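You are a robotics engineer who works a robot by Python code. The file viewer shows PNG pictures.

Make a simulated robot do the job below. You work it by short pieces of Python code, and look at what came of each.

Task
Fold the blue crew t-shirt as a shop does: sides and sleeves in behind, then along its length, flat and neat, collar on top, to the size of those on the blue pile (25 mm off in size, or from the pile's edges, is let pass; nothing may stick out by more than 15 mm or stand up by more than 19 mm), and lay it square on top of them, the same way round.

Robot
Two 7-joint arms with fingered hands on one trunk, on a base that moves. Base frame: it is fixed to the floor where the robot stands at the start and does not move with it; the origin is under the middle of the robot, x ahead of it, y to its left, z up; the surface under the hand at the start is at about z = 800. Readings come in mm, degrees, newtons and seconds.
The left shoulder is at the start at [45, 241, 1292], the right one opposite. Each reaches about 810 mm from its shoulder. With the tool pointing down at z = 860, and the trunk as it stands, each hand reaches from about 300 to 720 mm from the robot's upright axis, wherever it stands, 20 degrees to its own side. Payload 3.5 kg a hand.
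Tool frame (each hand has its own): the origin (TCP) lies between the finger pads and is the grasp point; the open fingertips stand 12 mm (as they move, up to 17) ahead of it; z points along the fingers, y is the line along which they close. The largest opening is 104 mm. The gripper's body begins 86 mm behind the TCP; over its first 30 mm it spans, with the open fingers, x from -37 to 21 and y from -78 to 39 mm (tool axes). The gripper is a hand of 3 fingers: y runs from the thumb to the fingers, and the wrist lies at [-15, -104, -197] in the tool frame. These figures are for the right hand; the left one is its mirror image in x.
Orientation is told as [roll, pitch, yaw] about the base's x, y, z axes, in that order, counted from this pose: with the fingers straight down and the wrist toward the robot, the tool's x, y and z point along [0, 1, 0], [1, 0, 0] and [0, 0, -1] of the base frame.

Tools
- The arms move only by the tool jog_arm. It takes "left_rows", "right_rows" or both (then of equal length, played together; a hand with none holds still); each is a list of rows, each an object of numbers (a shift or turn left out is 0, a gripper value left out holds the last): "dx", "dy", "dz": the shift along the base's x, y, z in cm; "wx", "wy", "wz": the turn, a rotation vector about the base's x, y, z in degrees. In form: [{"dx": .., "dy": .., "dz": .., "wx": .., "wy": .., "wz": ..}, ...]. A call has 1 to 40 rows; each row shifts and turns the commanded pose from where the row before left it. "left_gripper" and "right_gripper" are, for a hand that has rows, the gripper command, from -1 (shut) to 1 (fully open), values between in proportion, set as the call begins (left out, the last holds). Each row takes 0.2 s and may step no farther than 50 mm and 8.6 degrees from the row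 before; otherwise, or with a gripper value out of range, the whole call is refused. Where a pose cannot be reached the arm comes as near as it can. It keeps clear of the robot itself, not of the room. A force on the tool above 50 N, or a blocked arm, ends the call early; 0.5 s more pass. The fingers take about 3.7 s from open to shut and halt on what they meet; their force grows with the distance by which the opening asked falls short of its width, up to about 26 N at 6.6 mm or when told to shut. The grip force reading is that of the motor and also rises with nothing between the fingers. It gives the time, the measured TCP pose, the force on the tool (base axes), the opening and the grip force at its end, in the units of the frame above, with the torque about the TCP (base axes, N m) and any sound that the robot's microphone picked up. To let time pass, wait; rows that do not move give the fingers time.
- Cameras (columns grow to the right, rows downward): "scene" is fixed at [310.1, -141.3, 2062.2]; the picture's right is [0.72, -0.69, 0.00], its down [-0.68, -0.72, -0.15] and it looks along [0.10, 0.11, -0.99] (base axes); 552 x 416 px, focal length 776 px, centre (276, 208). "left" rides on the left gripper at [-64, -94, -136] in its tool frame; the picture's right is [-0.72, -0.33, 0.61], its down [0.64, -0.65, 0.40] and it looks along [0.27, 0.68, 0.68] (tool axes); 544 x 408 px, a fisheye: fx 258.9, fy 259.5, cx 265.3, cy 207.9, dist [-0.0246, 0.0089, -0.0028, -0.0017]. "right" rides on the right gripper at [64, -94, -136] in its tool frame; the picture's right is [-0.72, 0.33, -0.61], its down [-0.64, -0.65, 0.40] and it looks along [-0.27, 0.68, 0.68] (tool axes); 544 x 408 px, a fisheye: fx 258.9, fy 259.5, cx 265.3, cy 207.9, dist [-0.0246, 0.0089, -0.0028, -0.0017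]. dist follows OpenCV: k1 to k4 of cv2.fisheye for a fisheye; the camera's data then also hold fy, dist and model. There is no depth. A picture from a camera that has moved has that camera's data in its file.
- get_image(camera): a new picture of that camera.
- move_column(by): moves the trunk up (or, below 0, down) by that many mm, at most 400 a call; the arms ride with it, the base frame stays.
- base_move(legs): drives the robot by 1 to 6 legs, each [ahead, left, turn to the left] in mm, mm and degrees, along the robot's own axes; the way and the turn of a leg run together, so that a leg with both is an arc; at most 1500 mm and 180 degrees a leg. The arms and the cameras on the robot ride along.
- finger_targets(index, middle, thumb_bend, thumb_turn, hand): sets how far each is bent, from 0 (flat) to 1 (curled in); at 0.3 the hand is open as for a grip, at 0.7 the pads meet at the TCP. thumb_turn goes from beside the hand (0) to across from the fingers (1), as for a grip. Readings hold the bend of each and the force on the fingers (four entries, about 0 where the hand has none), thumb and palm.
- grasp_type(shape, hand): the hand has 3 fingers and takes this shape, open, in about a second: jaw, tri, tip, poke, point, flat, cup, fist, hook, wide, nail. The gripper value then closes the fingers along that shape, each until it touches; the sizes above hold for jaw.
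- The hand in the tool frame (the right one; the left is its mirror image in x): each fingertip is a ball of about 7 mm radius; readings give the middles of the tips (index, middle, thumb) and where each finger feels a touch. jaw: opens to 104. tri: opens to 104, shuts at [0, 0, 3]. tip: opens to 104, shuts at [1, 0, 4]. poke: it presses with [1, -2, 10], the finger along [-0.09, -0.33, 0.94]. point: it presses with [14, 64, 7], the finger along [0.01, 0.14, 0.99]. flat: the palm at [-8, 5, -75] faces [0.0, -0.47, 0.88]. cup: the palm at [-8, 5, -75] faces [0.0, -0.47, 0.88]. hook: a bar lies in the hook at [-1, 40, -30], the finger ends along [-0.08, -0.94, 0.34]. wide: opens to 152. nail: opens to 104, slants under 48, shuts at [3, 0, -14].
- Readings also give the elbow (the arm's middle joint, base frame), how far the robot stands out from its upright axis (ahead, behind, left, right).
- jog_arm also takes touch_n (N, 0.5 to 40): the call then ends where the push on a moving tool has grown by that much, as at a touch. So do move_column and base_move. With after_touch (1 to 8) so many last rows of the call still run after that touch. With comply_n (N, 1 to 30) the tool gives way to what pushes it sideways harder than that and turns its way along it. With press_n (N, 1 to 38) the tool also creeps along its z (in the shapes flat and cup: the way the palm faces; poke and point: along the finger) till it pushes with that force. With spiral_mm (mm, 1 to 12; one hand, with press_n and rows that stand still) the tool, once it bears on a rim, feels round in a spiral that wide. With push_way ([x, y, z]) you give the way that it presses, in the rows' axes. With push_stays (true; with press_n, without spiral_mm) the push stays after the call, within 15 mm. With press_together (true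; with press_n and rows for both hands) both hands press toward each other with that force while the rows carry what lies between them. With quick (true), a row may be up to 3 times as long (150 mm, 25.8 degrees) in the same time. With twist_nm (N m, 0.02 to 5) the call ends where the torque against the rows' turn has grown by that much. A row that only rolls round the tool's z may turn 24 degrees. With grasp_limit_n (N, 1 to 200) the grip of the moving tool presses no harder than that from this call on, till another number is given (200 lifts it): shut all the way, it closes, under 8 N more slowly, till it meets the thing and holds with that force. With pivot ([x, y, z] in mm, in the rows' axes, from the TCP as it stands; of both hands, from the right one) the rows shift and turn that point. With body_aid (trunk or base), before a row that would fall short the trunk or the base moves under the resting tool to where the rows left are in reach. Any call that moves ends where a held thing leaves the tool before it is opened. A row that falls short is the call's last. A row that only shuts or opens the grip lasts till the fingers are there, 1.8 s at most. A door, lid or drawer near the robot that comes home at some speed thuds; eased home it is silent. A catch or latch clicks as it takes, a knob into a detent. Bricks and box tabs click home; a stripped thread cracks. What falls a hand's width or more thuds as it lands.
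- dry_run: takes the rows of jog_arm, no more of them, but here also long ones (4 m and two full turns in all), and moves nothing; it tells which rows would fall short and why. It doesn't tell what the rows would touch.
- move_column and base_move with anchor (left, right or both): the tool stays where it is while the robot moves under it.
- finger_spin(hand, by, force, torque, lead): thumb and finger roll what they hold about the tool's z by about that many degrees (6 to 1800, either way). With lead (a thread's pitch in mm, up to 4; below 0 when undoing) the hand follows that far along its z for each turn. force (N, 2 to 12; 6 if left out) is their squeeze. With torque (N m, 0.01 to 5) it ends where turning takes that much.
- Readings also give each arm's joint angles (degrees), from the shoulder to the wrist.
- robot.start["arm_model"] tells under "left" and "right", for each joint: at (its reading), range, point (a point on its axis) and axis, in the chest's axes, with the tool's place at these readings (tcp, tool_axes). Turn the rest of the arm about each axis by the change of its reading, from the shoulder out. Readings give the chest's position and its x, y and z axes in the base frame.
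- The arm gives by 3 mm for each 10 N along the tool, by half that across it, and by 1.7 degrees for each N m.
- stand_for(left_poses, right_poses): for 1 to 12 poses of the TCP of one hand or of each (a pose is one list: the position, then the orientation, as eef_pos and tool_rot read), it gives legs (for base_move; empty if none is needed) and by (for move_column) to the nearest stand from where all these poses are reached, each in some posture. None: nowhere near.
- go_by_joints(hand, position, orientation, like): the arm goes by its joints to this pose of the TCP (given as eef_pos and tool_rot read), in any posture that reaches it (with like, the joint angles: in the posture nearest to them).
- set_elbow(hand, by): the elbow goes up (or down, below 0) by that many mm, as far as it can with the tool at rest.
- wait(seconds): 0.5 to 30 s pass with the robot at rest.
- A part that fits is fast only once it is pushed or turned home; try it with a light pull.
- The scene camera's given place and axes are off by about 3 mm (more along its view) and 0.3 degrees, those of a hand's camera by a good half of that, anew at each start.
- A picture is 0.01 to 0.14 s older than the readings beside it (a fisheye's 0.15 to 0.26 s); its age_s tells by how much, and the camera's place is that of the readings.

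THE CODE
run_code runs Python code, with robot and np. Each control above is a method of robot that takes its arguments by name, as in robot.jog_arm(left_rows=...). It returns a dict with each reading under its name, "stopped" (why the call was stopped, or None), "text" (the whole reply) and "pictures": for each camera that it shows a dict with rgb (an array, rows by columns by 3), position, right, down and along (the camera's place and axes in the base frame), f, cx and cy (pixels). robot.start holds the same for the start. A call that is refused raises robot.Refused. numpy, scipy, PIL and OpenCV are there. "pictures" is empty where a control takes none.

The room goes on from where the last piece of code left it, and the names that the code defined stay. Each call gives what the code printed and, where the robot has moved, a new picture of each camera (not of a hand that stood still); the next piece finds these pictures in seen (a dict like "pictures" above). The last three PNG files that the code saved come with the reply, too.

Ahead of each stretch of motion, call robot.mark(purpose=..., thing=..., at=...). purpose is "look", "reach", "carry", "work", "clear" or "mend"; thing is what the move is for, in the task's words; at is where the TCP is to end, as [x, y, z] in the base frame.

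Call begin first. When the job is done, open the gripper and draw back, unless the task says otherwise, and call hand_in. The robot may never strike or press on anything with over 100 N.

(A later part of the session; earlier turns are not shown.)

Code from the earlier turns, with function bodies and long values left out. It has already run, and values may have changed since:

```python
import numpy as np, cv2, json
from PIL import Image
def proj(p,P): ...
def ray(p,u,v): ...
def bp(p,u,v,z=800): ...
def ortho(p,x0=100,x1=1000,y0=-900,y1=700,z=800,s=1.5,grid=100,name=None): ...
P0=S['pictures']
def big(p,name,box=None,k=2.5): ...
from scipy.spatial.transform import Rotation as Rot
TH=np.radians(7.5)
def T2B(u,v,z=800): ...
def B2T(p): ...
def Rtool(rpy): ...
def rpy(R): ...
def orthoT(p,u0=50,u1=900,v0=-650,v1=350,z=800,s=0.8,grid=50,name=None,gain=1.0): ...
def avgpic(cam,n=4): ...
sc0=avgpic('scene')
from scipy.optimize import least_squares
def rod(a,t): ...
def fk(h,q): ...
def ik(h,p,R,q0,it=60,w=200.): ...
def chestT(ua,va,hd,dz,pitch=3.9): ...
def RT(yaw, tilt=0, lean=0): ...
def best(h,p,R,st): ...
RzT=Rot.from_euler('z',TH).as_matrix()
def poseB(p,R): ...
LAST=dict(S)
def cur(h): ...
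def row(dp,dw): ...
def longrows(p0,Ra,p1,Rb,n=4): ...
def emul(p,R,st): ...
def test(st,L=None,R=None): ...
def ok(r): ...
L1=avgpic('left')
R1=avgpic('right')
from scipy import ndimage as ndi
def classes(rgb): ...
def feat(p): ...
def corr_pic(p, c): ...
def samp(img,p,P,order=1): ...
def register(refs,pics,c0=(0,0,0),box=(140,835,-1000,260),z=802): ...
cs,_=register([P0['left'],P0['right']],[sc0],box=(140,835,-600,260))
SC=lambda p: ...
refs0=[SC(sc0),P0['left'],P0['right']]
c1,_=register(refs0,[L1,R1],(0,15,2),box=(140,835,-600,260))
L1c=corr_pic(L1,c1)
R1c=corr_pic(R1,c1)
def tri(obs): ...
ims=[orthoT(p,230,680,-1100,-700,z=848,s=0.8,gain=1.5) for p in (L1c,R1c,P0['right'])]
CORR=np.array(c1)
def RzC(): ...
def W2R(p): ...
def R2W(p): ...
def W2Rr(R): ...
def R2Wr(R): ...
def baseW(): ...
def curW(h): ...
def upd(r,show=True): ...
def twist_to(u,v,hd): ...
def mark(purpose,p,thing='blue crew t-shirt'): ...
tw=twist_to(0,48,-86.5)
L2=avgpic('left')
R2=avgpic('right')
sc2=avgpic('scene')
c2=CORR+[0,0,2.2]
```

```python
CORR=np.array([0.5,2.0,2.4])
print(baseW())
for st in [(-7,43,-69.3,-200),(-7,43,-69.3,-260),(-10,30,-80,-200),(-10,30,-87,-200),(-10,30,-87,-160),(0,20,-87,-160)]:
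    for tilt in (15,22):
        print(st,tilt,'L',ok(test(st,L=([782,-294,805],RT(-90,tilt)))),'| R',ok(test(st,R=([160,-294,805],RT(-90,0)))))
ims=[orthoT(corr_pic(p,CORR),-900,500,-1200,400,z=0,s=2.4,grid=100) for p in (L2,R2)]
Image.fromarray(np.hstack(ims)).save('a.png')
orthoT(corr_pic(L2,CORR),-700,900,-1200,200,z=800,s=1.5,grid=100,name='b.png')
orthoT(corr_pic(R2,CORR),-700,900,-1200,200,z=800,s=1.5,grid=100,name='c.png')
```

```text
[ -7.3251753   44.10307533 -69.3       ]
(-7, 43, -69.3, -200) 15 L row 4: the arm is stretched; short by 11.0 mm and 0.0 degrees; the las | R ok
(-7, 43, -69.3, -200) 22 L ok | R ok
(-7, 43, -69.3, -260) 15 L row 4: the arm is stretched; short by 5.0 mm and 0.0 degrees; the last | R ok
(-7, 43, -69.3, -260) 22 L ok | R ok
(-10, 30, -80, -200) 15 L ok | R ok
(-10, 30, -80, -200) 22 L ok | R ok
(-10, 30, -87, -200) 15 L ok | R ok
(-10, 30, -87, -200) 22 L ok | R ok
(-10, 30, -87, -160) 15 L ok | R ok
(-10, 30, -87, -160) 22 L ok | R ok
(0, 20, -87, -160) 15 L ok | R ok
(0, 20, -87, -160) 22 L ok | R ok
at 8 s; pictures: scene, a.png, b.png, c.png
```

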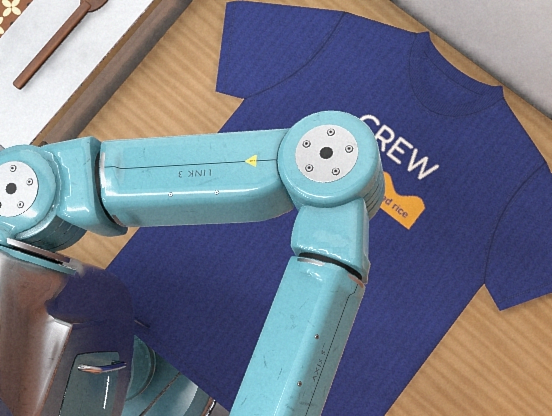

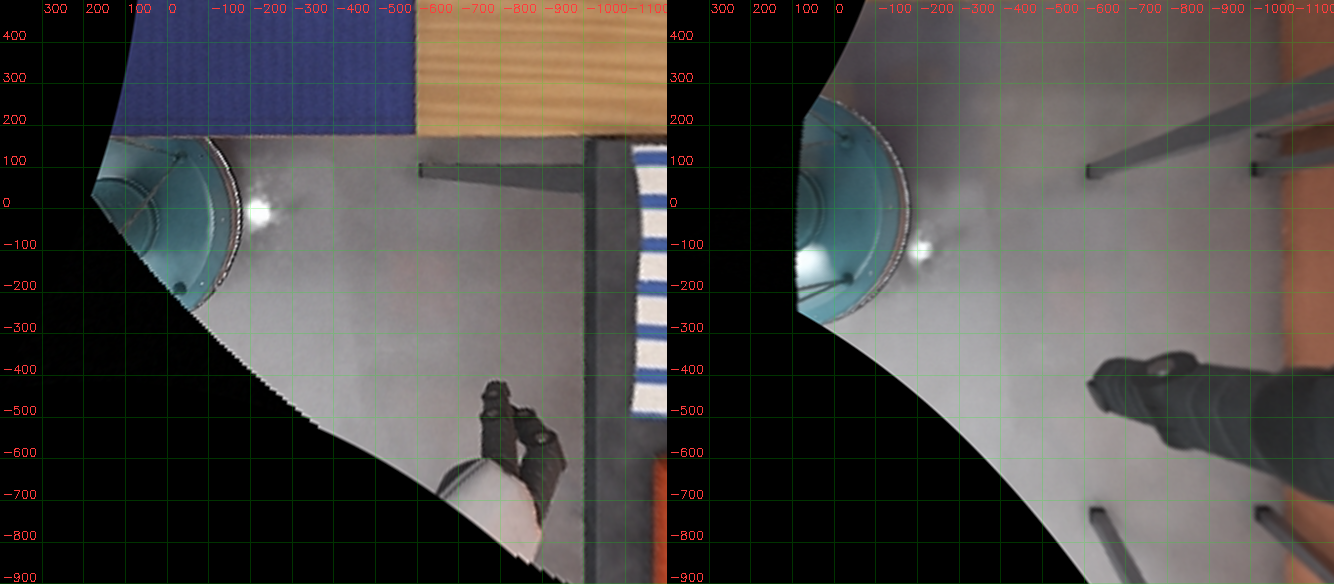

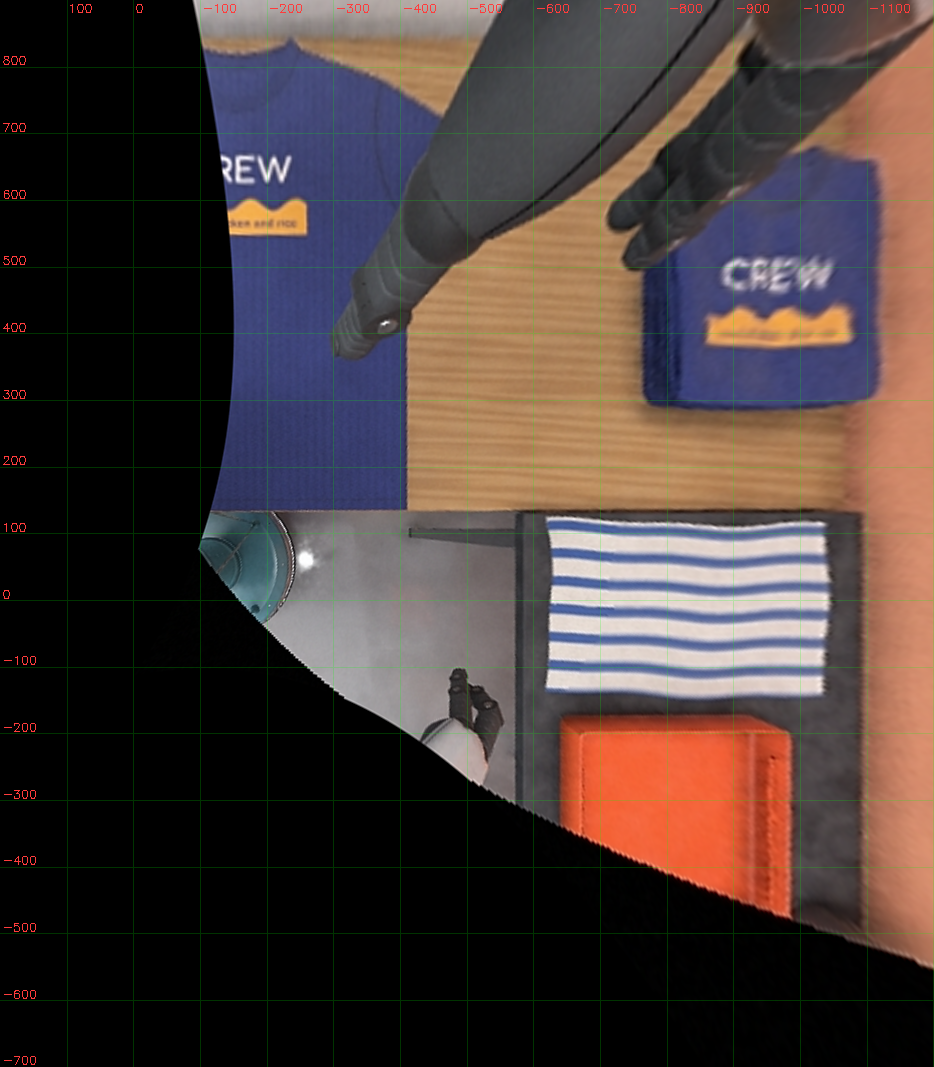

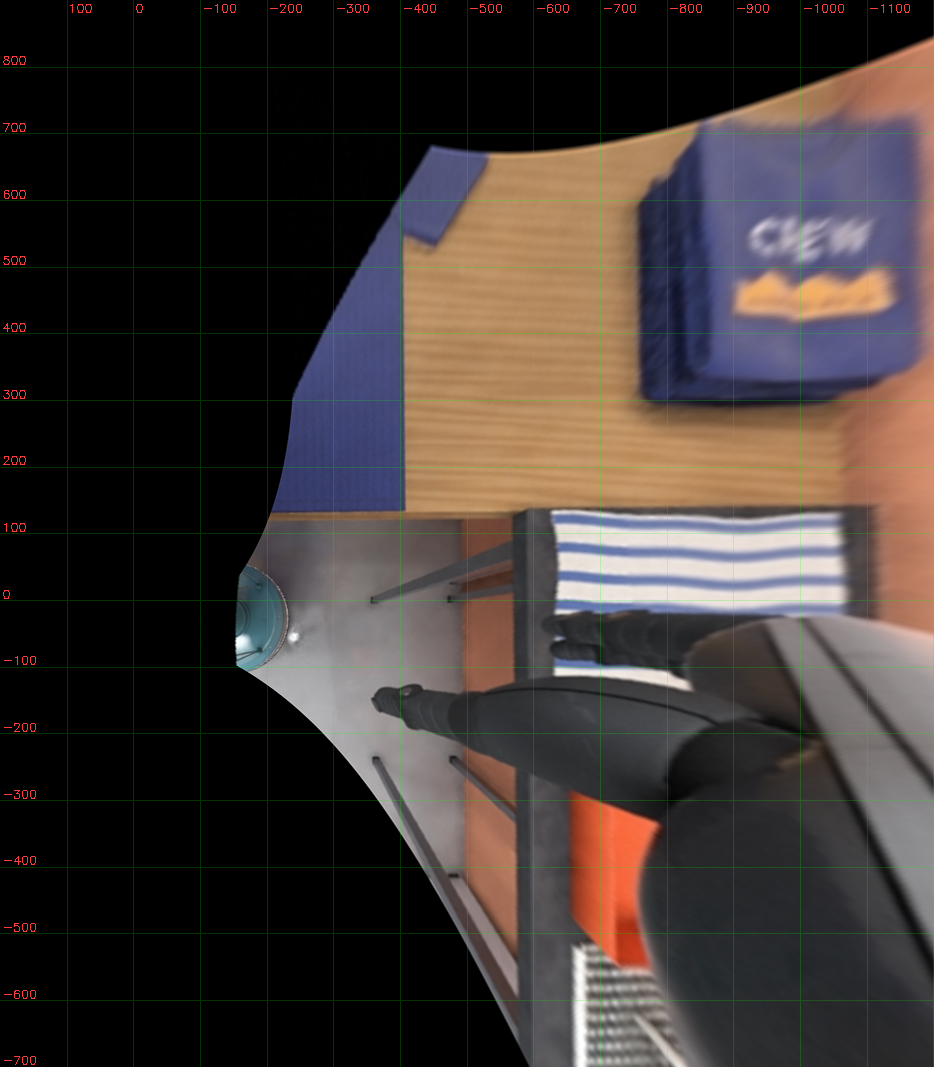

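```python
tw=twist_to(-6,24,-85);print(tw)
r=upd(robot.base_move(legs=[tw]))
L3=avgpic('left');R3=avgpic('right')
for p in ([L3],[R3]): print(register(refs0,p,CORR,box=(140,835,-600,260),z=804))
b=baseW()
for dz in (-150,-200):
  for tilt in (5,10,15):
    st=(b[0],b[1],b[2],dz)
    print(dz,tilt,'L',ok(test(st,L=([782,-294,800],RT(-90,tilt)))),'| R',ok(test(st,R=([160,-294,800],RT(-90,0)))),ok(test(st,R=([160,-294,870],RT(-90,0)))))
```

```text
[19.956701887901534, -3.1888918257579313, -15.700000000000003]
t 9.6 stopped None baseW [ -8.4  23.4 -85.9] chest [  -5.   -2. 1293.] pitch 3.9
  left [  83.8 -412.  1202.8] rot [  0.    0.  -85.8] F [-0.1 -0.1  0.2] w 103.7 gf 0.0 elb [ 364. -272. 1352.] q [105  26 -80 117  68 -98  87]
  right [-172.6 -352.2  993.2] rot [ -0.1   0.  -85.8] F [0.  0.2 0. ] w 103.7 gf 0.0 elb [-291.  -74.  995.] q [   4   11  -14  143    0 -106   18]
(array([-4.25440424,  5.42148429,  2.76630229]), np.float64(6.053404072778364))
(array([ 0.43349294, -1.13169542,  2.89368071]), np.float64(0.00497696175695516))
-150 5 L row 4: joint 5 at its end (1 is at the shoulder); short by 15.0 mm and | R ok ok
-150 10 L ok | R ok ok
-150 15 L ok | R ok ok
-200 5 L row 4: the arm is stretched; short by 5.0 mm and 0.0 degrees; the last | R ok ok
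-200 10 L ok | R ok ok
-200 15 L ok | R ok ok
at 10 s; pictures: scene, right, left
```

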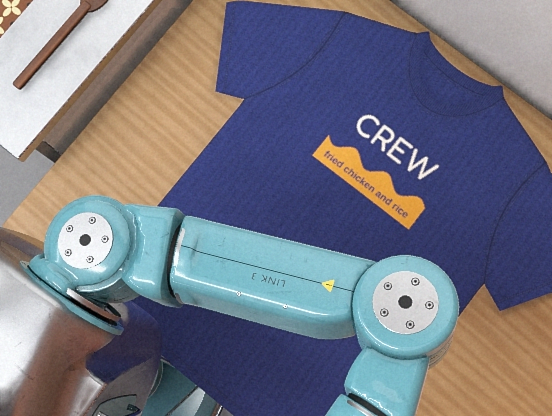

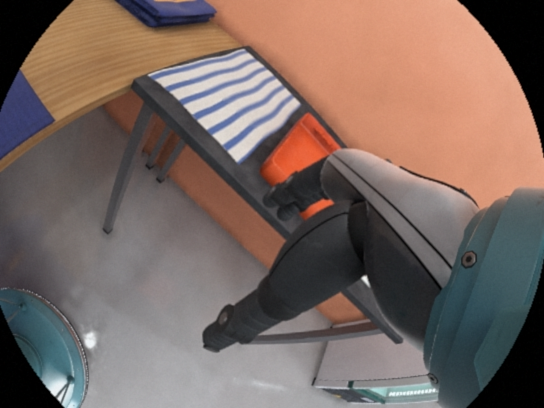

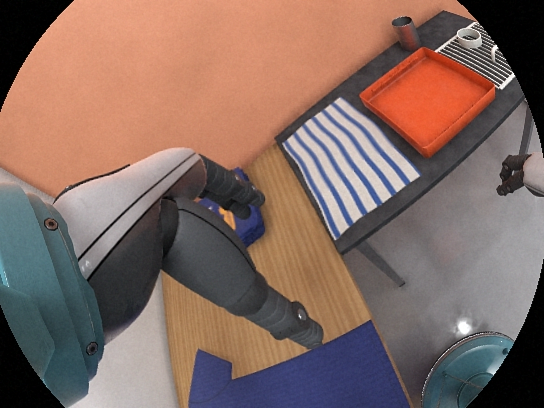

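```python
CORR=np.array([0.,1.5,2.6])
from scipy.spatial.transform import Slerp
from scipy.interpolate import PchipInterpolator,CubicSpline
def mkpath(h,wps,n,ts=None,ease=True,start=None,lin=False):
    p0,Ra=start if start is not None else curW(h)
    Ps=[p0];Rs=[Ra]
    for w in wps:
        Ps.append(np.array(w[0],float));Rs.append(w[1] if w[1] is not None else Rs[-1])
    Ps=np.array(Ps)
    if ts is None:
        d=np.r_[0,np.cumsum(np.maximum(np.linalg.norm(np.diff(Ps,axis=0),axis=1),1e-3))];ts=d/d[-1]
    s=np.linspace(0,1,n+1)
    if ease and n>=4:
        a=min(0.3,2.5/n);g=np.linspace(0,1,2001);vv=np.minimum(1,np.minimum(g,1-g)/a+0.15);c=np.cumsum(vv);c=(c-c[0])/(c[-1]-c[0]);s=np.interp(s,g,c)
    P=np.stack([np.interp(s,ts,Ps[:,i]) for i in range(3)],1) if lin else PchipInterpolator(ts,Ps)(s)
    R=Slerp(ts,Rot.from_matrix(Rs))(np.clip(s,0,1)).as_matrix()
    return P,R
def torows(P,R):
    M=RzC().T@RzT
    return [row(M@(P[i+1]-P[i]),M@Rot.from_matrix(R[i+1]@R[i].T).as_rotvec(degrees=True)) for i in range(len(P)-1)]
def plan(L=None,R=None,n=15,**k):
    kw={}
    if L is not None: kw['left_rows']=torows(*mkpath('left',L,n,**k))
    if R is not None: kw['right_rows']=torows(*mkpath('right',R,n,**k))
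    for key,rows in kw.items():
        a=np.array([[r[x] for x in ('dx','dy','dz','wx','wy','wz')] for r in rows])
        print(key,'max step',(10*np.linalg.norm(a[:,:3],axis=1).max()).round(1),np.linalg.norm(a[:,3:],axis=1).max().round(1))
    return kw
def dry(kw):
    t=robot.dry_run(**kw)['text'];t='\n'.join(l for l in t.split('\n') if 'fingertips' not in l);print(t[:900]);return t.startswith('every')
def G(w): return float(np.clip(2*w/104-1,-1,1))
kw=plan(L=[([765,-294,1040],RT(-90,12))],R=[([160,-294,1040],RT(-90,0))],n=20)
if dry(kw):
    mark('reach',(782,-294,810))
    r=upd(robot.jog_arm(**kw,left_gripper=G(58),right_gripper=G(58)))
    if not r['stopped']:
        r=upd(robot.move_column(by=-150))
    print(LAST['left_fingertips'],LAST['right_fingertips'],LAST['trunk travel left (down, up)'])
```

```text
left_rows max step 39.0 0.7
right_rows max step 18.7 0.2
every row is in reach
t 16.5 stopped None baseW [ -9.1  22.9 -85.7] chest [  -7.   -3. 1293.] pitch 3.9
  left [ 764.2 -293.8 1041.1] rot [ 11.9   0.1 -90.1] F [-0.9  0.3  1.1] w 57.4 gf 0.0 elb [ 538.   -0. 1286.] q [ 89  92 -98  56 120 -46 -56]
  right [ 159.4 -294.  1040.6] rot [  0.    0.2 -90.1] F [0.2 0.2 0.1] w 57.1 gf 0.0 elb [-109. -308. 1247.] q [  85  -17  -95   99   49 -107  116]
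t 19.0 stopped None baseW [ -9.1  23.  -85.7] chest [  -3.  -44. 1144.] pitch 10.5
  left [ 764.1 -293.4  891.5] rot [ 11.9   0.3 -90.1] F [0.1 0.7 1.1] w 57.4 gf 0.0 elb [ 538.   -9. 1161.] q [ 63 100 -75  64 131 -41 -61]
  right [ 159.4 -294.4  891. ] rot [  0.1   0.1 -90.1] F [-0.2  0.4  0.7] w 57.1 gf 0.1 elb [ -93. -338. 1073.] q [  87  -20  -93  104   46 -115  119]
[[-6.6, 36.3, 3.9], [12.2, 35.5, 4.2], [0.2, -37.1, 3.2]] [[6.2, 36.1, 3.6], [-10.8, 35.8, 4.1], [-0.6, -36.3, 3.5]] [-237.0, 517.0]
at 19 s; pictures: scene, right, left
```

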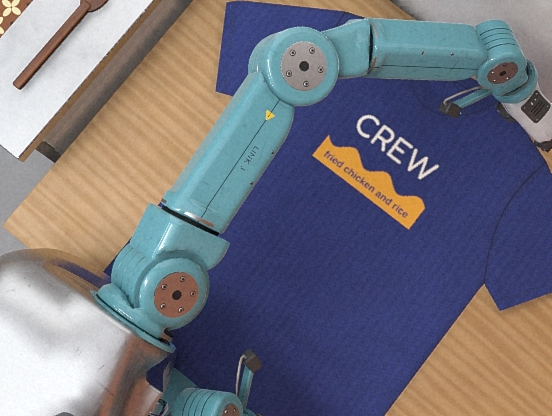

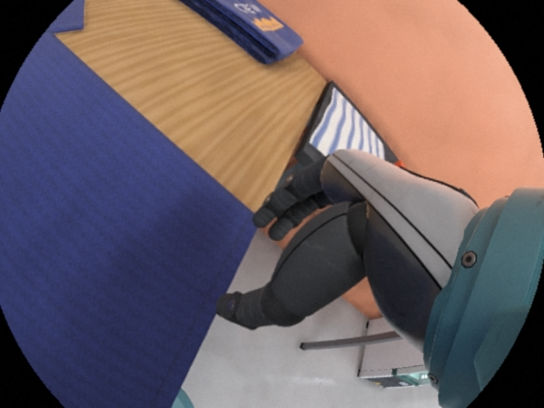

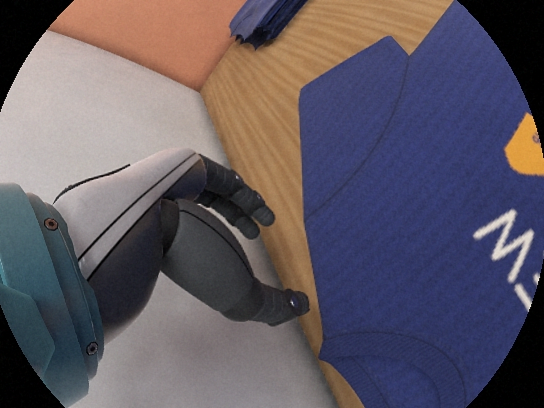

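```python
def W(p): return corr_pic(p,CORR)
L4=avgpic('left');R4=avgpic('right')
a=orthoT(W(L4),520,880,-560,-130,z=802,s=0.6,gain=1.3);b=orthoT(W(R4),80,440,-560,-130,z=802,s=0.6,gain=1.3)
Image.fromarray(np.hstack([a,b])).save('a.png')
for z in (798,802,806):
    print(z,register(refs0,[L4],CORR,box=(500,835,-560,-100),z=z),register(refs0,[R4],CORR,box=(100,700,-560,-100),z=z))
kw=plan(L=[([780,-294,805],RT(-90,12))],R=[([160,-294,805],RT(-90,0))],n=6);dry(kw)
```

```text
798 (array([-3.91415021, -6.5147574 ,  3.76433061]), np.float64(17.98536049162184)) (array([-3.96861268,  0.68278429,  2.9345463 ]), np.float64(1.726714677434173))
802 (array([-4.05800987, -4.14098938,  3.34668659]), np.float64(10.695796252385161)) (array([2.18478838, 1.11200166, 2.71928523]), np.float64(0.44969269600938067))
806 (array([-4.86031459, -3.50168318,  3.07542082]), np.float64(11.148165833019785)) (array([8.51353275, 1.47435422, 2.49136492]), np.float64(0.558467651525496))
left_rows max step 18.7 0.1
right_rows max step 18.3 0.0
every row is in reach
at 19 s; pictures: scene, a.png
```

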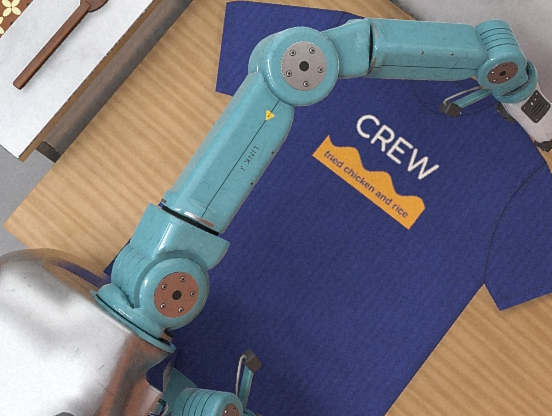

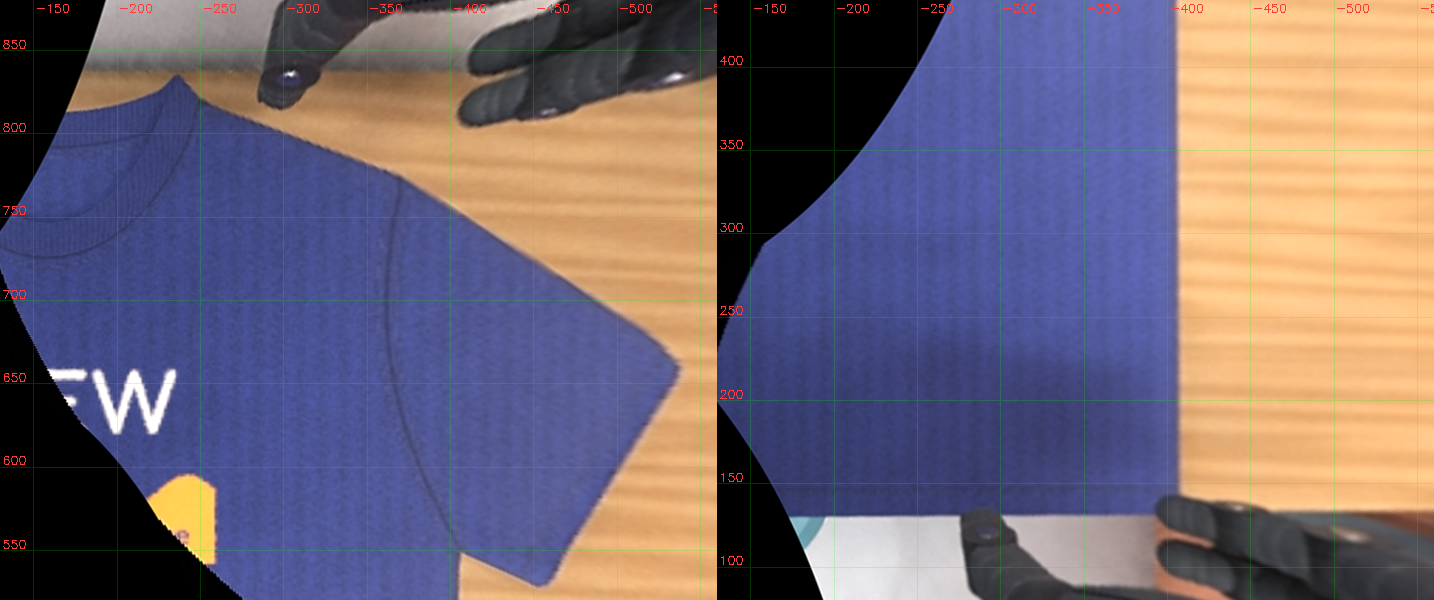

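```python
def fing():
    for h in ('left','right'): print(' ',h,'tips',LAST[h+'_fingertips'],'ff',LAST[h+'_finger forces'],{k:v for k,v in LAST.items() if k.startswith(h) and 'touch' in k})
kw=plan(L=[([771,-296,823],RT(-90,12,-1.2))],R=[([157,-296,822],RT(-90,0))],n=6)
r=upd(robot.jog_arm(**kw))
Z=lambda n:[{'dz':0.0} for _ in range(n)]
if not r['stopped']:
    r=upd(robot.jog_arm(left_rows=Z(6),right_rows=Z(6),press_n=7));fing();print(r['text'])
```

```text
left_rows max step 14.7 0.3
right_rows max step 14.7 0.0
t 20.7 stopped None baseW [ -9.1  22.9 -85.7] chest [  -3.  -44. 1143.] pitch 10.6
  left [ 770.9 -296.7  822.6] rot [ 12.   -1.6 -90.2] F [-0.7  0.1  1.2] w 57.4 gf 0.0 elb [ 541.  -35. 1132.] q [ 63  93 -87  55 152 -34 -78]
  right [ 156.7 -296.2  821.2] rot [  0.1   0.1 -90.1] F [0.2 0.6 0.3] w 57.1 gf 0.0 elb [-108. -317. 1005.] q [  72  -17  -98  100   30 -113  114]
t 22.3 stopped None baseW [ -9.1  22.9 -85.7] chest [  -4.  -44. 1143.] pitch 10.5
  left [ 772.5 -297.3  815.3] rot [ 12.   -1.5 -90.2] F [-0.4  0.7  2. ] w 57.6 gf 0.1 elb [ 541.  -41. 1127.] q [ 62  91 -88  53 154 -34 -81]
  right [ 156.8 -296.6  812.9] rot [  0.1  -0.1 -90.2] F [-0.6  0.5  7.3] w 57.1 gf 0.0 elb [-109. -316. 1001.] q [  72  -17  -99   99   29 -112  114]
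  left tips [[-6.6, 36.3, 3.9], [12.2, 35.5, 4.2], [0.2, -37.1, 3.2]] ff [0.0, 0.0, 0.1, 0.0, 0.0, 0.1] {}
  right tips [[6.2, 36.1, 3.6], [-10.8, 35.8, 4.1], [-0.6, -36.3, 3.5]] ff [0.0, 0.0, 0.0, 0.0, 0.0, 0.1] {}
time: 22.3
left_eef_pos: [795.0, -231.7, 815.3]
left_tool_rot: [12.0, -1.5, -85.3]
left_contact_force: [-0.5, 0.7, 2.0]
left_mean force: [-0.58, 0.34, 1.48]
left_wrist_torque: [0.08, -0.02, 0.04]
left_gripper_width: 57.6
left_grasp_force: 0.1
left_shape: jaw
left_bend: [0.48, 0.48, 0.48, 1.0]
left_finger forces: [0.0, 0.0, 0.1, 0.0, 0.0, 0.1]
left_fingertips: [[-6.6, 36.3, 3.9], [12.2, 35.5, 4.2], [0.2, -37.1, 3.2]]
left_joint angles: [62.5, 91.4, -88.2, 53.2, 154.3, -34.0, -80.7]
left_elbow: [542.0, 4.1, 1127.0]
right_eef_pos: [181.5, -283.6, 812.9]
right_tool_rot: [0.1, -0.1, -85.3]
right_contact_force: [-0.6, 0.5, 7.3]
right_mean force: [-0.15, 0.36, 3.15]
right_wrist_torque: [-0.14, 0.03, 0.01]
right_gripper_width: 57.1
right_grasp_force: 0.0
right_shape: jaw
right_bend: [0.48, 0.48, 0.48, 1.0]
right_finger forces: [0.0, 0.0, 0.0, 0.0, 0.0, 0.1]
right_fingertips: [[6.2, 36.1, 3.6], [-10.8, 35.8, 4.1], [-0.6, -36.3, 3.5]]
right_joint angles: [71.8, -16.9, -98.8, 99.3, 29.2, -112.2, 113.7]
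right_elbow: [-82.0, -326.0, 1001.0]
left joints allow a turn about the tool's z of: [20.0, -10.0]
right joints allow a turn about the tool's z of: [10.0, -100.0]
trunk travel left (down, up): [-237.0, 517.0]
robot x, y, heading: [-11.1, 20.5, -80.8]
stands out: [440.0, 240.0, 790.0, 310.0]
chest position: [0.1, -45.6, 1143.4]
chest axes: [[0.1572, -0.9705, -0.1828], [0.9871, 0.1599, 0.0001], [0.0291, -0.1805, 0.9831]]
stops so far: 1
at 22 s; pictures: scene, right, left
```

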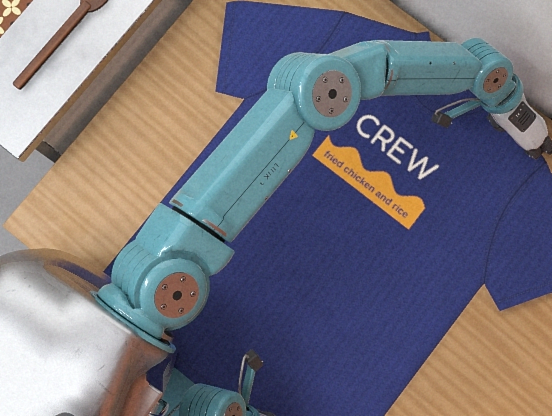

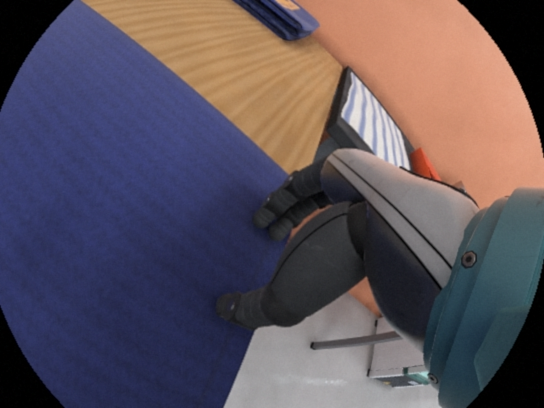

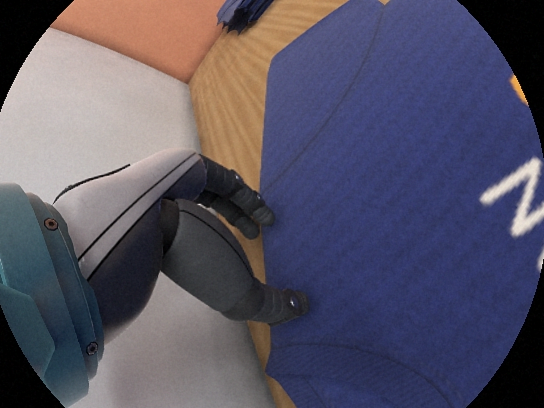

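```python
r=upd(robot.jog_arm(left_rows=Z(5),right_rows=Z(5),press_n=7))
if LAST['left_contact_force'][2]>5:
    mark('work',(772,-296,812))
    r=upd(robot.jog_arm(left_rows=Z(13),right_rows=Z(13),press_n=7,left_gripper=-1,right_gripper=-1));fing()
    print(LAST['left_wrist_torque'],LAST['right_wrist_torque'])
    big(avgpic('left',2),'a.png',(160,100,440,380),3.5);big(avgpic('right',2),'b.png',(110,100,390,380),3.5)
```

```text
t 23.9 stopped None baseW [ -9.1  22.9 -85.7] chest [  -4.  -44. 1143.] pitch 10.5
  left [ 773.5 -296.8  813. ] rot [ 12.   -1.6 -90.1] F [-2.2  0.8  6.9] w 57.6 gf 0.0 elb [ 540.  -43. 1125.] q [ 62  91 -88  52 156 -34 -82]
  right [ 156.7 -296.4  813. ] rot [  0.1  -0.1 -90.1] F [0.4 0.1 6.3] w 52.3 gf 4.5 elb [-108. -316. 1001.] q [  72  -17  -99   99   29 -112  114]
t 29.6 stopped None baseW [ -9.1  22.9 -85.7] chest [  -4.  -44. 1143.] pitch 10.5
  left [ 773.  -297.3  814.2] rot [ 11.9  -1.8 -90.1] F [-1.9 -0.8  6.9] w 0.0 gf 26.3 elb [ 540.  -42. 1126.] q [ 62  91 -88  52 156 -34 -82]
  right [ 157.4 -296.4  813. ] rot [  0.3  -0.1 -90.1] F [ 0.4 -0.1  7.1] w 0.0 gf 26.3 elb [-108. -315. 1001.] q [  72  -17  -99   99   29 -112  114]
  left tips [[-6.2, 4.5, 4.8], [11.9, -0.1, 4.2], [-0.3, -12.2, 3.3]] ff [0.0, 0.0, 0.0, 0.1, 0.0, 0.0] {'left_touch': [None, None, [-4.1, -42.6, 12.0]]}
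  right tips [[6.3, 5.0, 3.7], [-12.1, 3.2, 2.2], [0.4, -4.2, 1.0]] ff [0.0, 0.0, 0.1, 0.0, 0.0, 0.0] {}
[0.08, 0.0, 0.04] [-0.09, -0.02, -0.04]
at 30 s; pictures: scene, right, left, a.png, b.png
```

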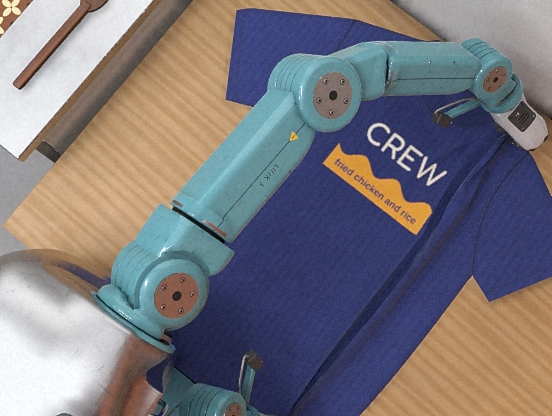

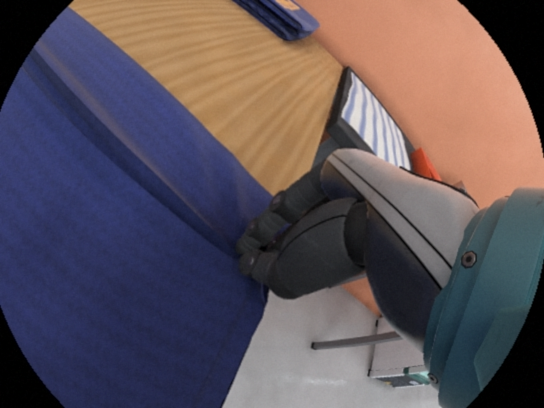

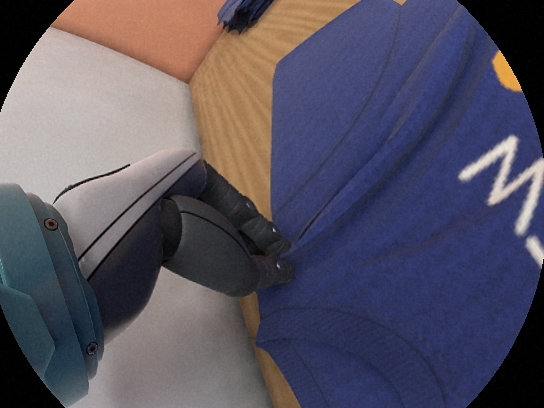

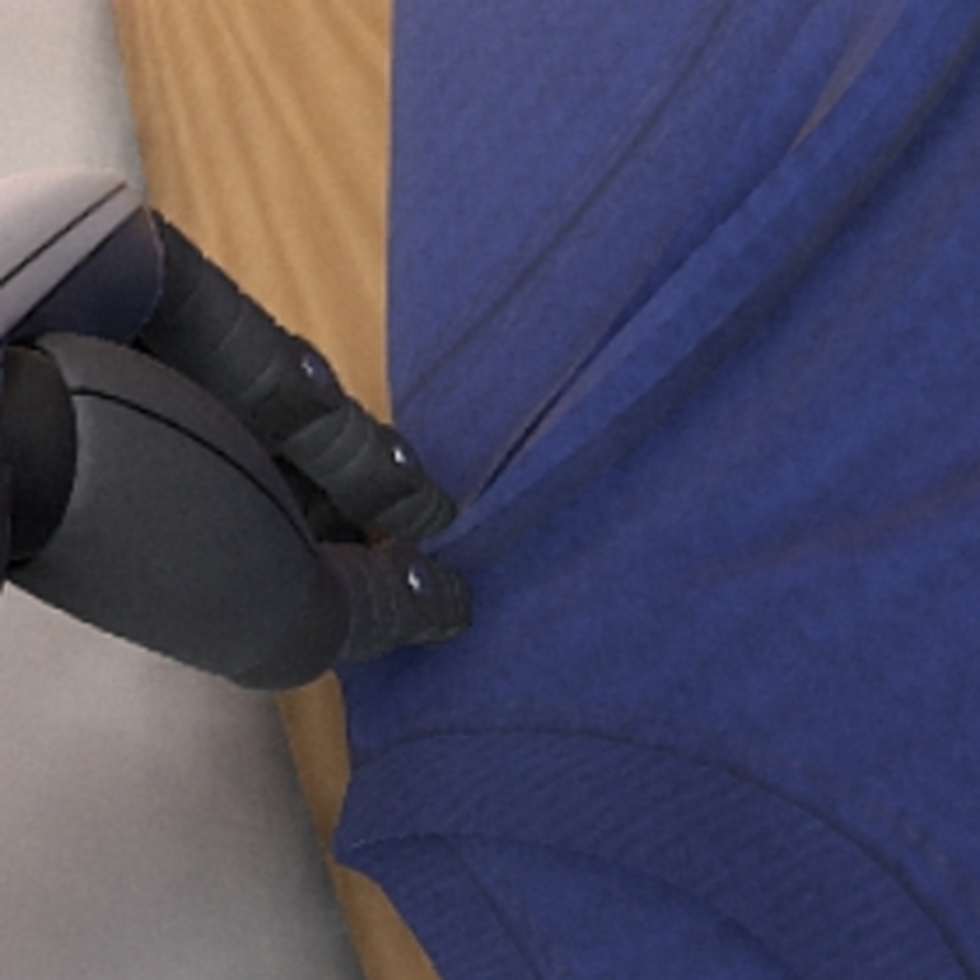

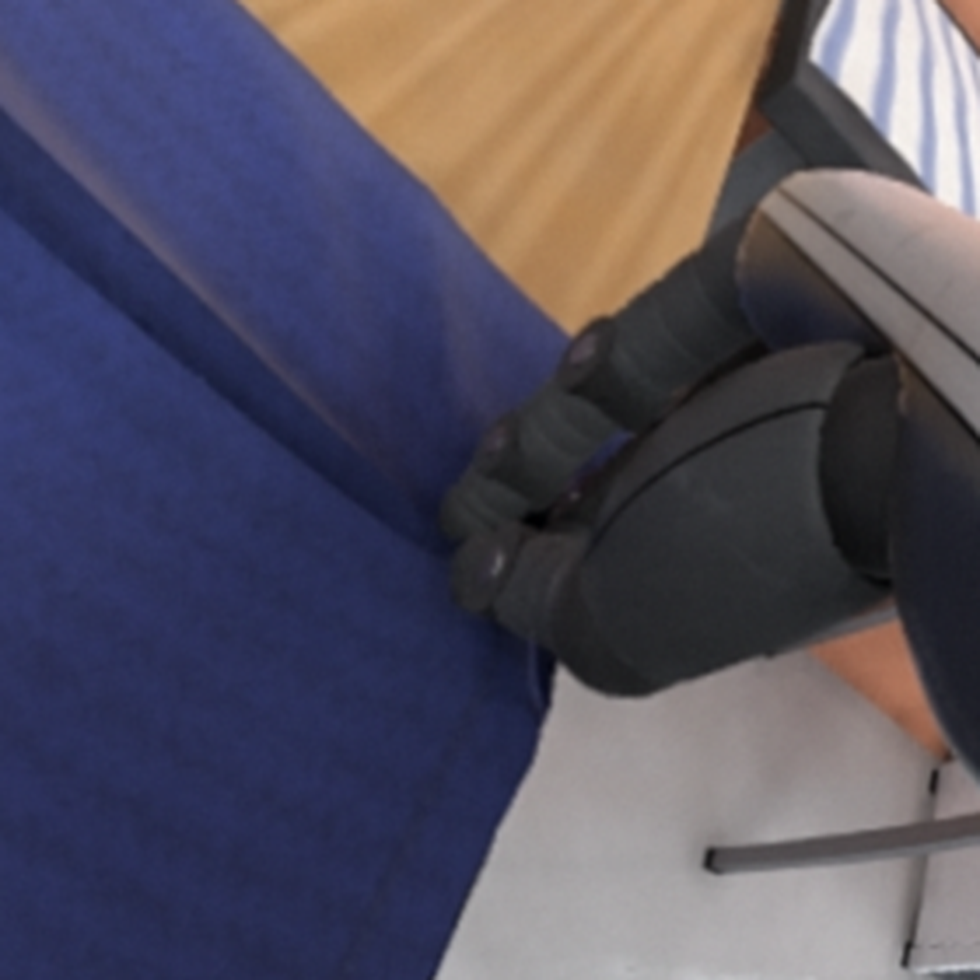

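```python
kw=plan(L=[([773,-290,895],RT(-90,12,0))],R=[([157,-290,895],RT(-90,0))],n=8)
if dry(kw):
    mark('work',(773,-290,895))
    r=upd(robot.jog_arm(**kw));fing()
    big(avgpic('scene',2),'a.png',k=2)
```

```text
left_rows max step 12.9 0.3
right_rows max step 13.1 0.1
every row is in reach
t 31.6 stopped None baseW [ -9.1  22.9 -85.7] chest [  -3.  -45. 1142.] pitch 10.6
  left [ 773.6 -289.5  892.1] rot [ 12.2   0.3 -89.8] F [-1.4  0.5  0.7] w 0.0 gf 25.6 elb [ 538.  -12. 1157.] q [ 64  99 -75  61 132 -42 -62]
  right [ 156.7 -289.9  892.6] rot [ -0.2   0.1 -89.8] F [ 1.   0.3 -0.2] w 0.0 gf 25.6 elb [ -92. -339. 1079.] q [  88  -20  -94  105   48 -115  121]
  left tips [[-6.4, 3.7, 3.9], [11.9, -0.1, 4.2], [-0.3, -12.2, 3.3]] ff [0.1, 0.0, 0.1, 0.0, 0.0, 0.0] {'left_touch': [None, None, [-4.1, -42.6, 12.0]]}
  right tips [[6.3, 5.0, 3.7], [-12.1, 3.2, 2.2], [-0.1, -2.9, 0.9]] ff [0.0, 0.1, 0.0, 0.1, 0.0, 0.0] {}
at 33 s; pictures: scene, right, left, a.png
```

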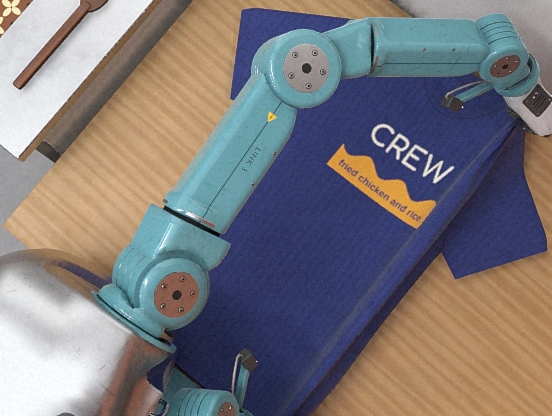

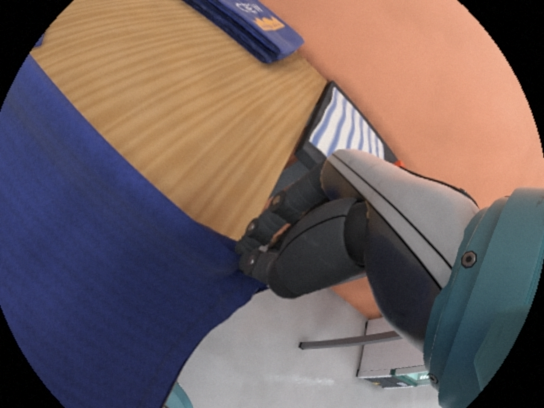

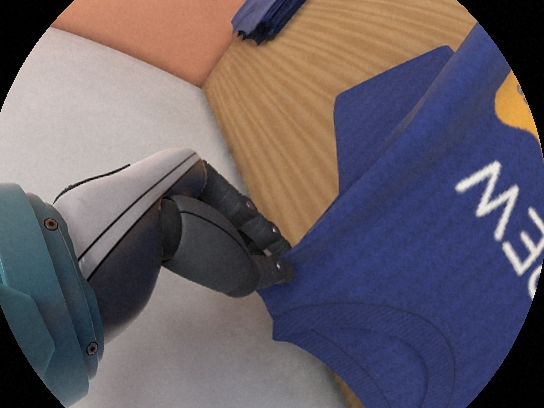

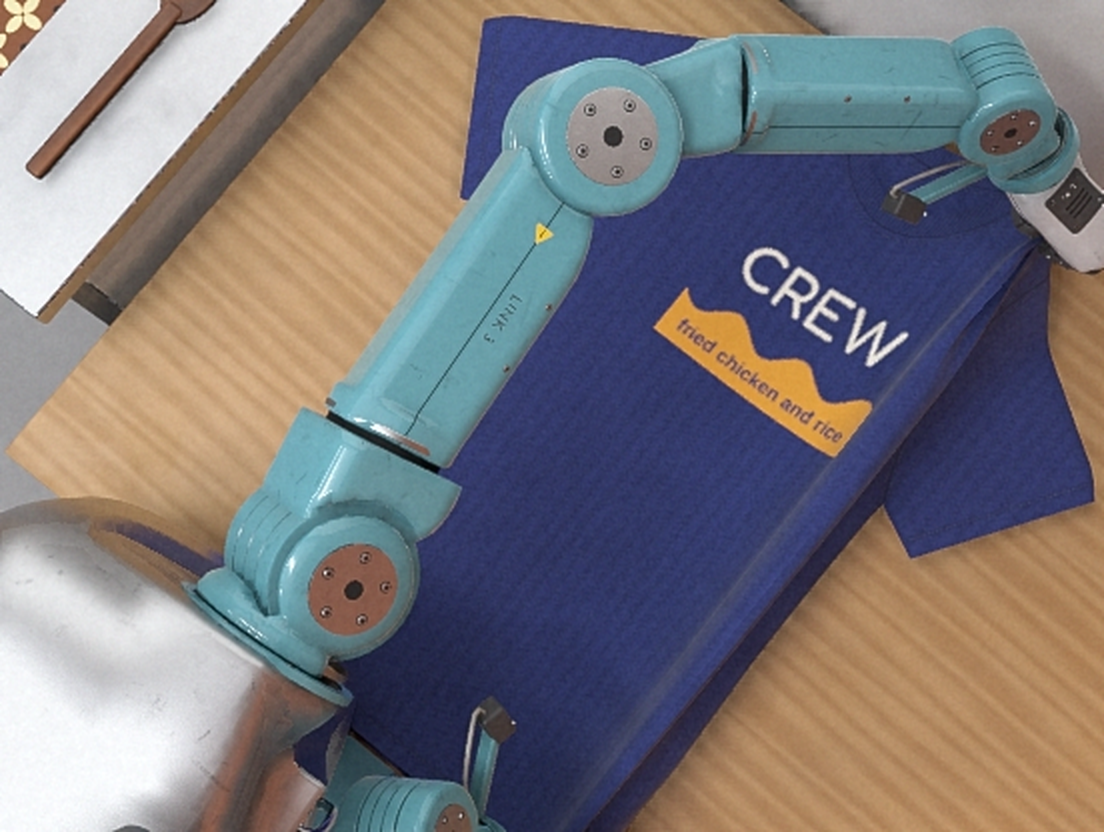

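```python
def chestT(ua,va,hd,dz):
    Rz=Rot.from_euler('z',hd,degrees=True).as_matrix()
    return np.array([ua,va,0])+Rz@np.array([19.3-0.318*dz,0,1293+dz]),Rz@Rot.from_euler('y',3.9-0.044*dz,degrees=True).as_matrix()
def rob(a,l,z,b=None):
    b=baseW() if b is None else b;h=np.radians(b[2]);return np.array([b[0]+a*np.cos(h)-l*np.sin(h),b[1]+a*np.sin(h)+l*np.cos(h),z])
# plan check with own model
for dz,a,z in [(90,400,1300),(-150,400,1060),(-150,420,1060),(-150,690,815)]:
    print(dz,a,z,[ (lambda o:(o[0].round(),round(o[1])))(best(h,[a,s*308,z],RT(0),(0,0,0,dz))) for h,s in (('left',1),('right',-1))])
mark('work',(773,-290,1132))
r=upd(robot.move_column(by=240))
big(avgpic('scene',2),'a.png',k=2)
```

```text
90 400 1300 [(array([ 99.,  74., -76., 125.,  77., -84.,  52.]), 0), (array([  53.,   52.,  -16.,  125.,   61., -113.,   40.]), 0)]
-150 400 1060 [(array([108.,  84., -67., 140.,  83., -88.,  56.]), 0), (array([  58.,   63.,   -7.,  140.,   75., -113.,   51.]), 0)]
-150 420 1060 [(array([107.,  81., -68., 136.,  81., -88.,  55.]), 0), (array([  60.,   60.,  -10.,  136.,   72., -113.,   49.]), 0)]
-150 690 815 [(array([ 86.,  40., -89.,  64.,  62., -45.,  36.]), 0), (array([ 55.,  13.,  -4.,  64.,  14., -72.,  -2.]), 0)]
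t 36.2 stopped None baseW [ -9.1  22.9 -85.7] chest [  -7.   11. 1383.] pitch 1.7
  left [ 773.9 -290.1 1131.4] rot [ 12.1   0.1 -89.7] F [-1.9  0.7 -0.3] w 0.0 gf 25.9 elb [ 535.   -6. 1365.] q [ 37  87 -44  49 116 -49 -57]
  right [ 156.7 -289.7 1132.1] rot [ -0.2   0.2 -89.8] F [ 1.1  0.2 -0.3] w 0.0 gf 25.9 elb [-116. -282. 1281.] q [  70  -16  -86   99   34 -115  104]
at 37 s; pictures: scene, right, left, a.png
```

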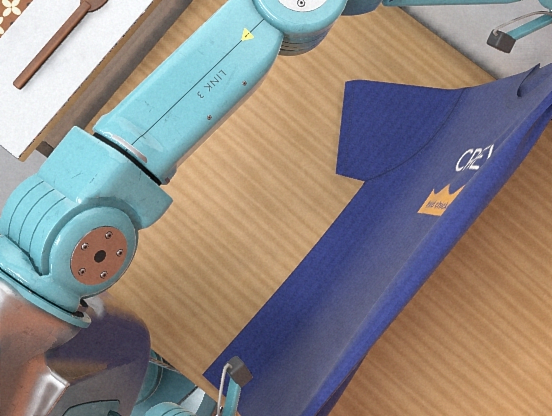

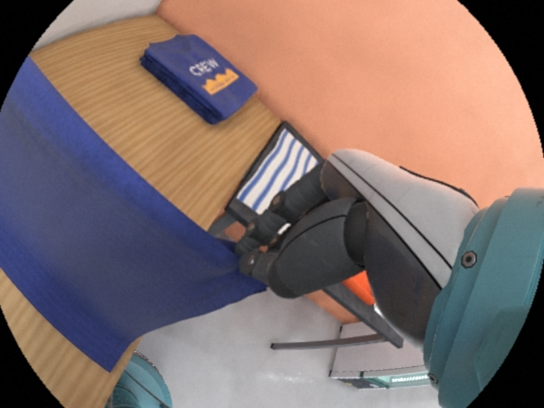

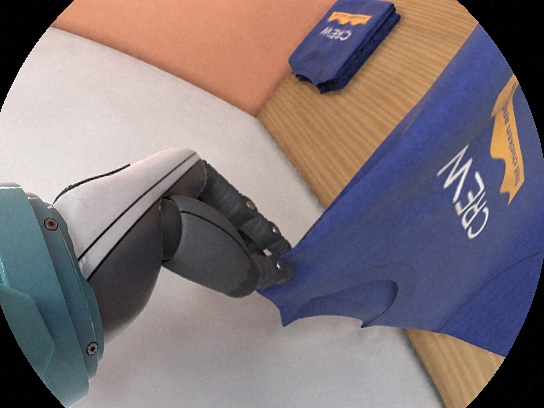

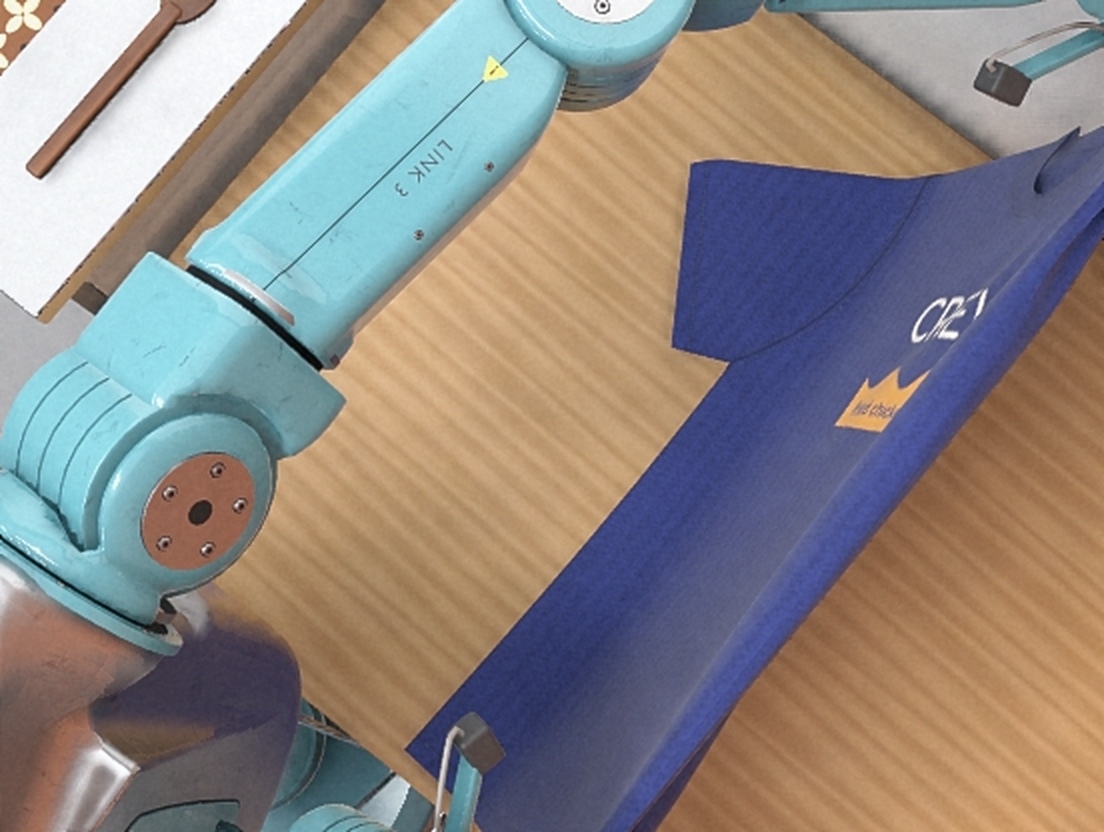

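```python
b=baseW();pl,_=curW('left');pr,_=curW('right');D=np.linalg.norm(pl-pr);print(D)
eL=rob(420,D/2,1305);eR=rob(420,-D/2,1305)
def via(p,e,f,z): q=p+(e-p)*f;q[2]=z;return q
Lw=[(via(pl,eL,0.08,1225),RT(-89.5,11)),(via(pl,eL,0.35,1290),RT(-88,8)),(eL,RT(b[2],0))]
Rw=[(via(pr,eR,0.08,1225),RT(-89.5,0)),(via(pr,eR,0.35,1290),RT(-88,0)),(eR,RT(b[2],0))]
kw=plan(L=Lw,R=Rw,n=26,ts=[0,0.2,0.47,1])
if dry(kw):
    mark('work',eL)
    r=upd(robot.jog_arm(**kw))
```

```text
617.2286853346982
left_rows max step 24.9 0.6
right_rows max step 25.4 0.2
every row is in reach
t 42.6 stopped None baseW [ -9.1  22.9 -85.7] chest [  -8.   11. 1384.] pitch 1.7
  left [ 329.8 -371.6 1306. ] rot [  0.2   0.1 -85.9] F [-0.9  0.1 -0.4] w 0.0 gf 25.5 elb [ 504. -119. 1335.] q [  64   62  -30  125   69 -103   46]
  right [-286.  -419.2 1306.1] rot [ -0.1  -0.3 -85.8] F [ 0.9  0.1 -0.1] w 0.0 gf 26.3 elb [-520. -151. 1422.] q [111  74 -86 125  78 -82  52]
at 43 s; pictures: scene, right, left
```

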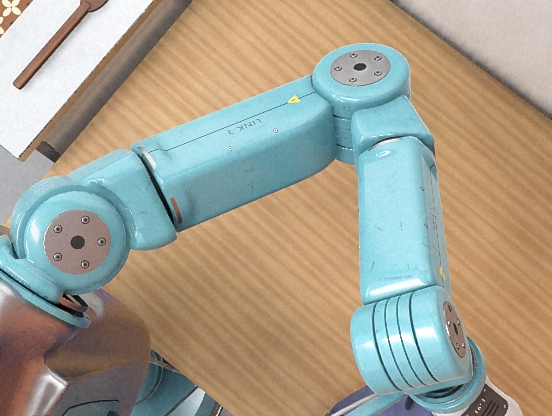

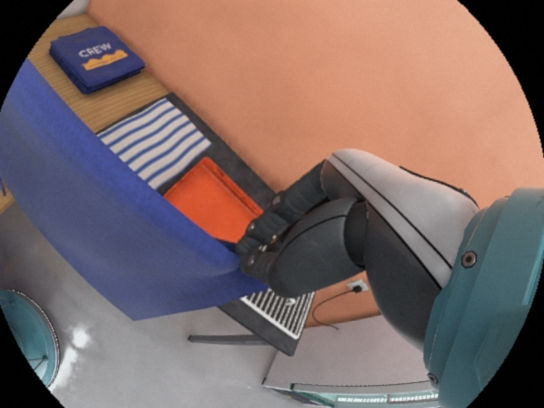

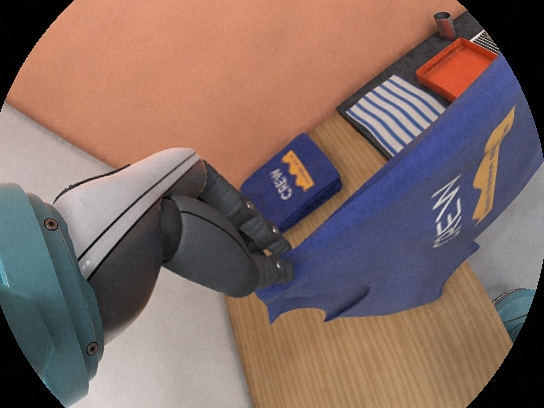

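```python
tw=twist_to(-325,-110,1.0);print(tw)
mark('work',(95,198,1305))
r=upd(robot.base_move(legs=[tw]))
CORRprev=CORR.copy()
L5=avgpic('left',2);R5=avgpic('right',2);sc5=avgpic('scene',2)
big(L5,'a.png',k=2);big(R5,'b.png',k=2)
```

```text
[-158.66224560341328, -342.76887313721215, 86.7]
t 47.5 stopped None baseW [-322.5 -111.3    5.3] chest [-312. -110. 1384.] pitch 1.7
  left [  65.3  233.3 1305.4] rot [0.2 0.2 5. ] F [ 0.2 -1.1 -0.6] w 0.0 gf 25.8 elb [-191.  403. 1335.] q [  64   62  -30  125   69 -103   46]
  right [ 121.9 -381.3 1305.5] rot [-0.2 -0.3  4.9] F [-0.5  1.  -0.7] w 0.0 gf 25.3 elb [-142. -620. 1422.] q [111  74 -86 126  78 -82  52]
at 49 s; pictures: scene, right, left, a.png, b.png
```

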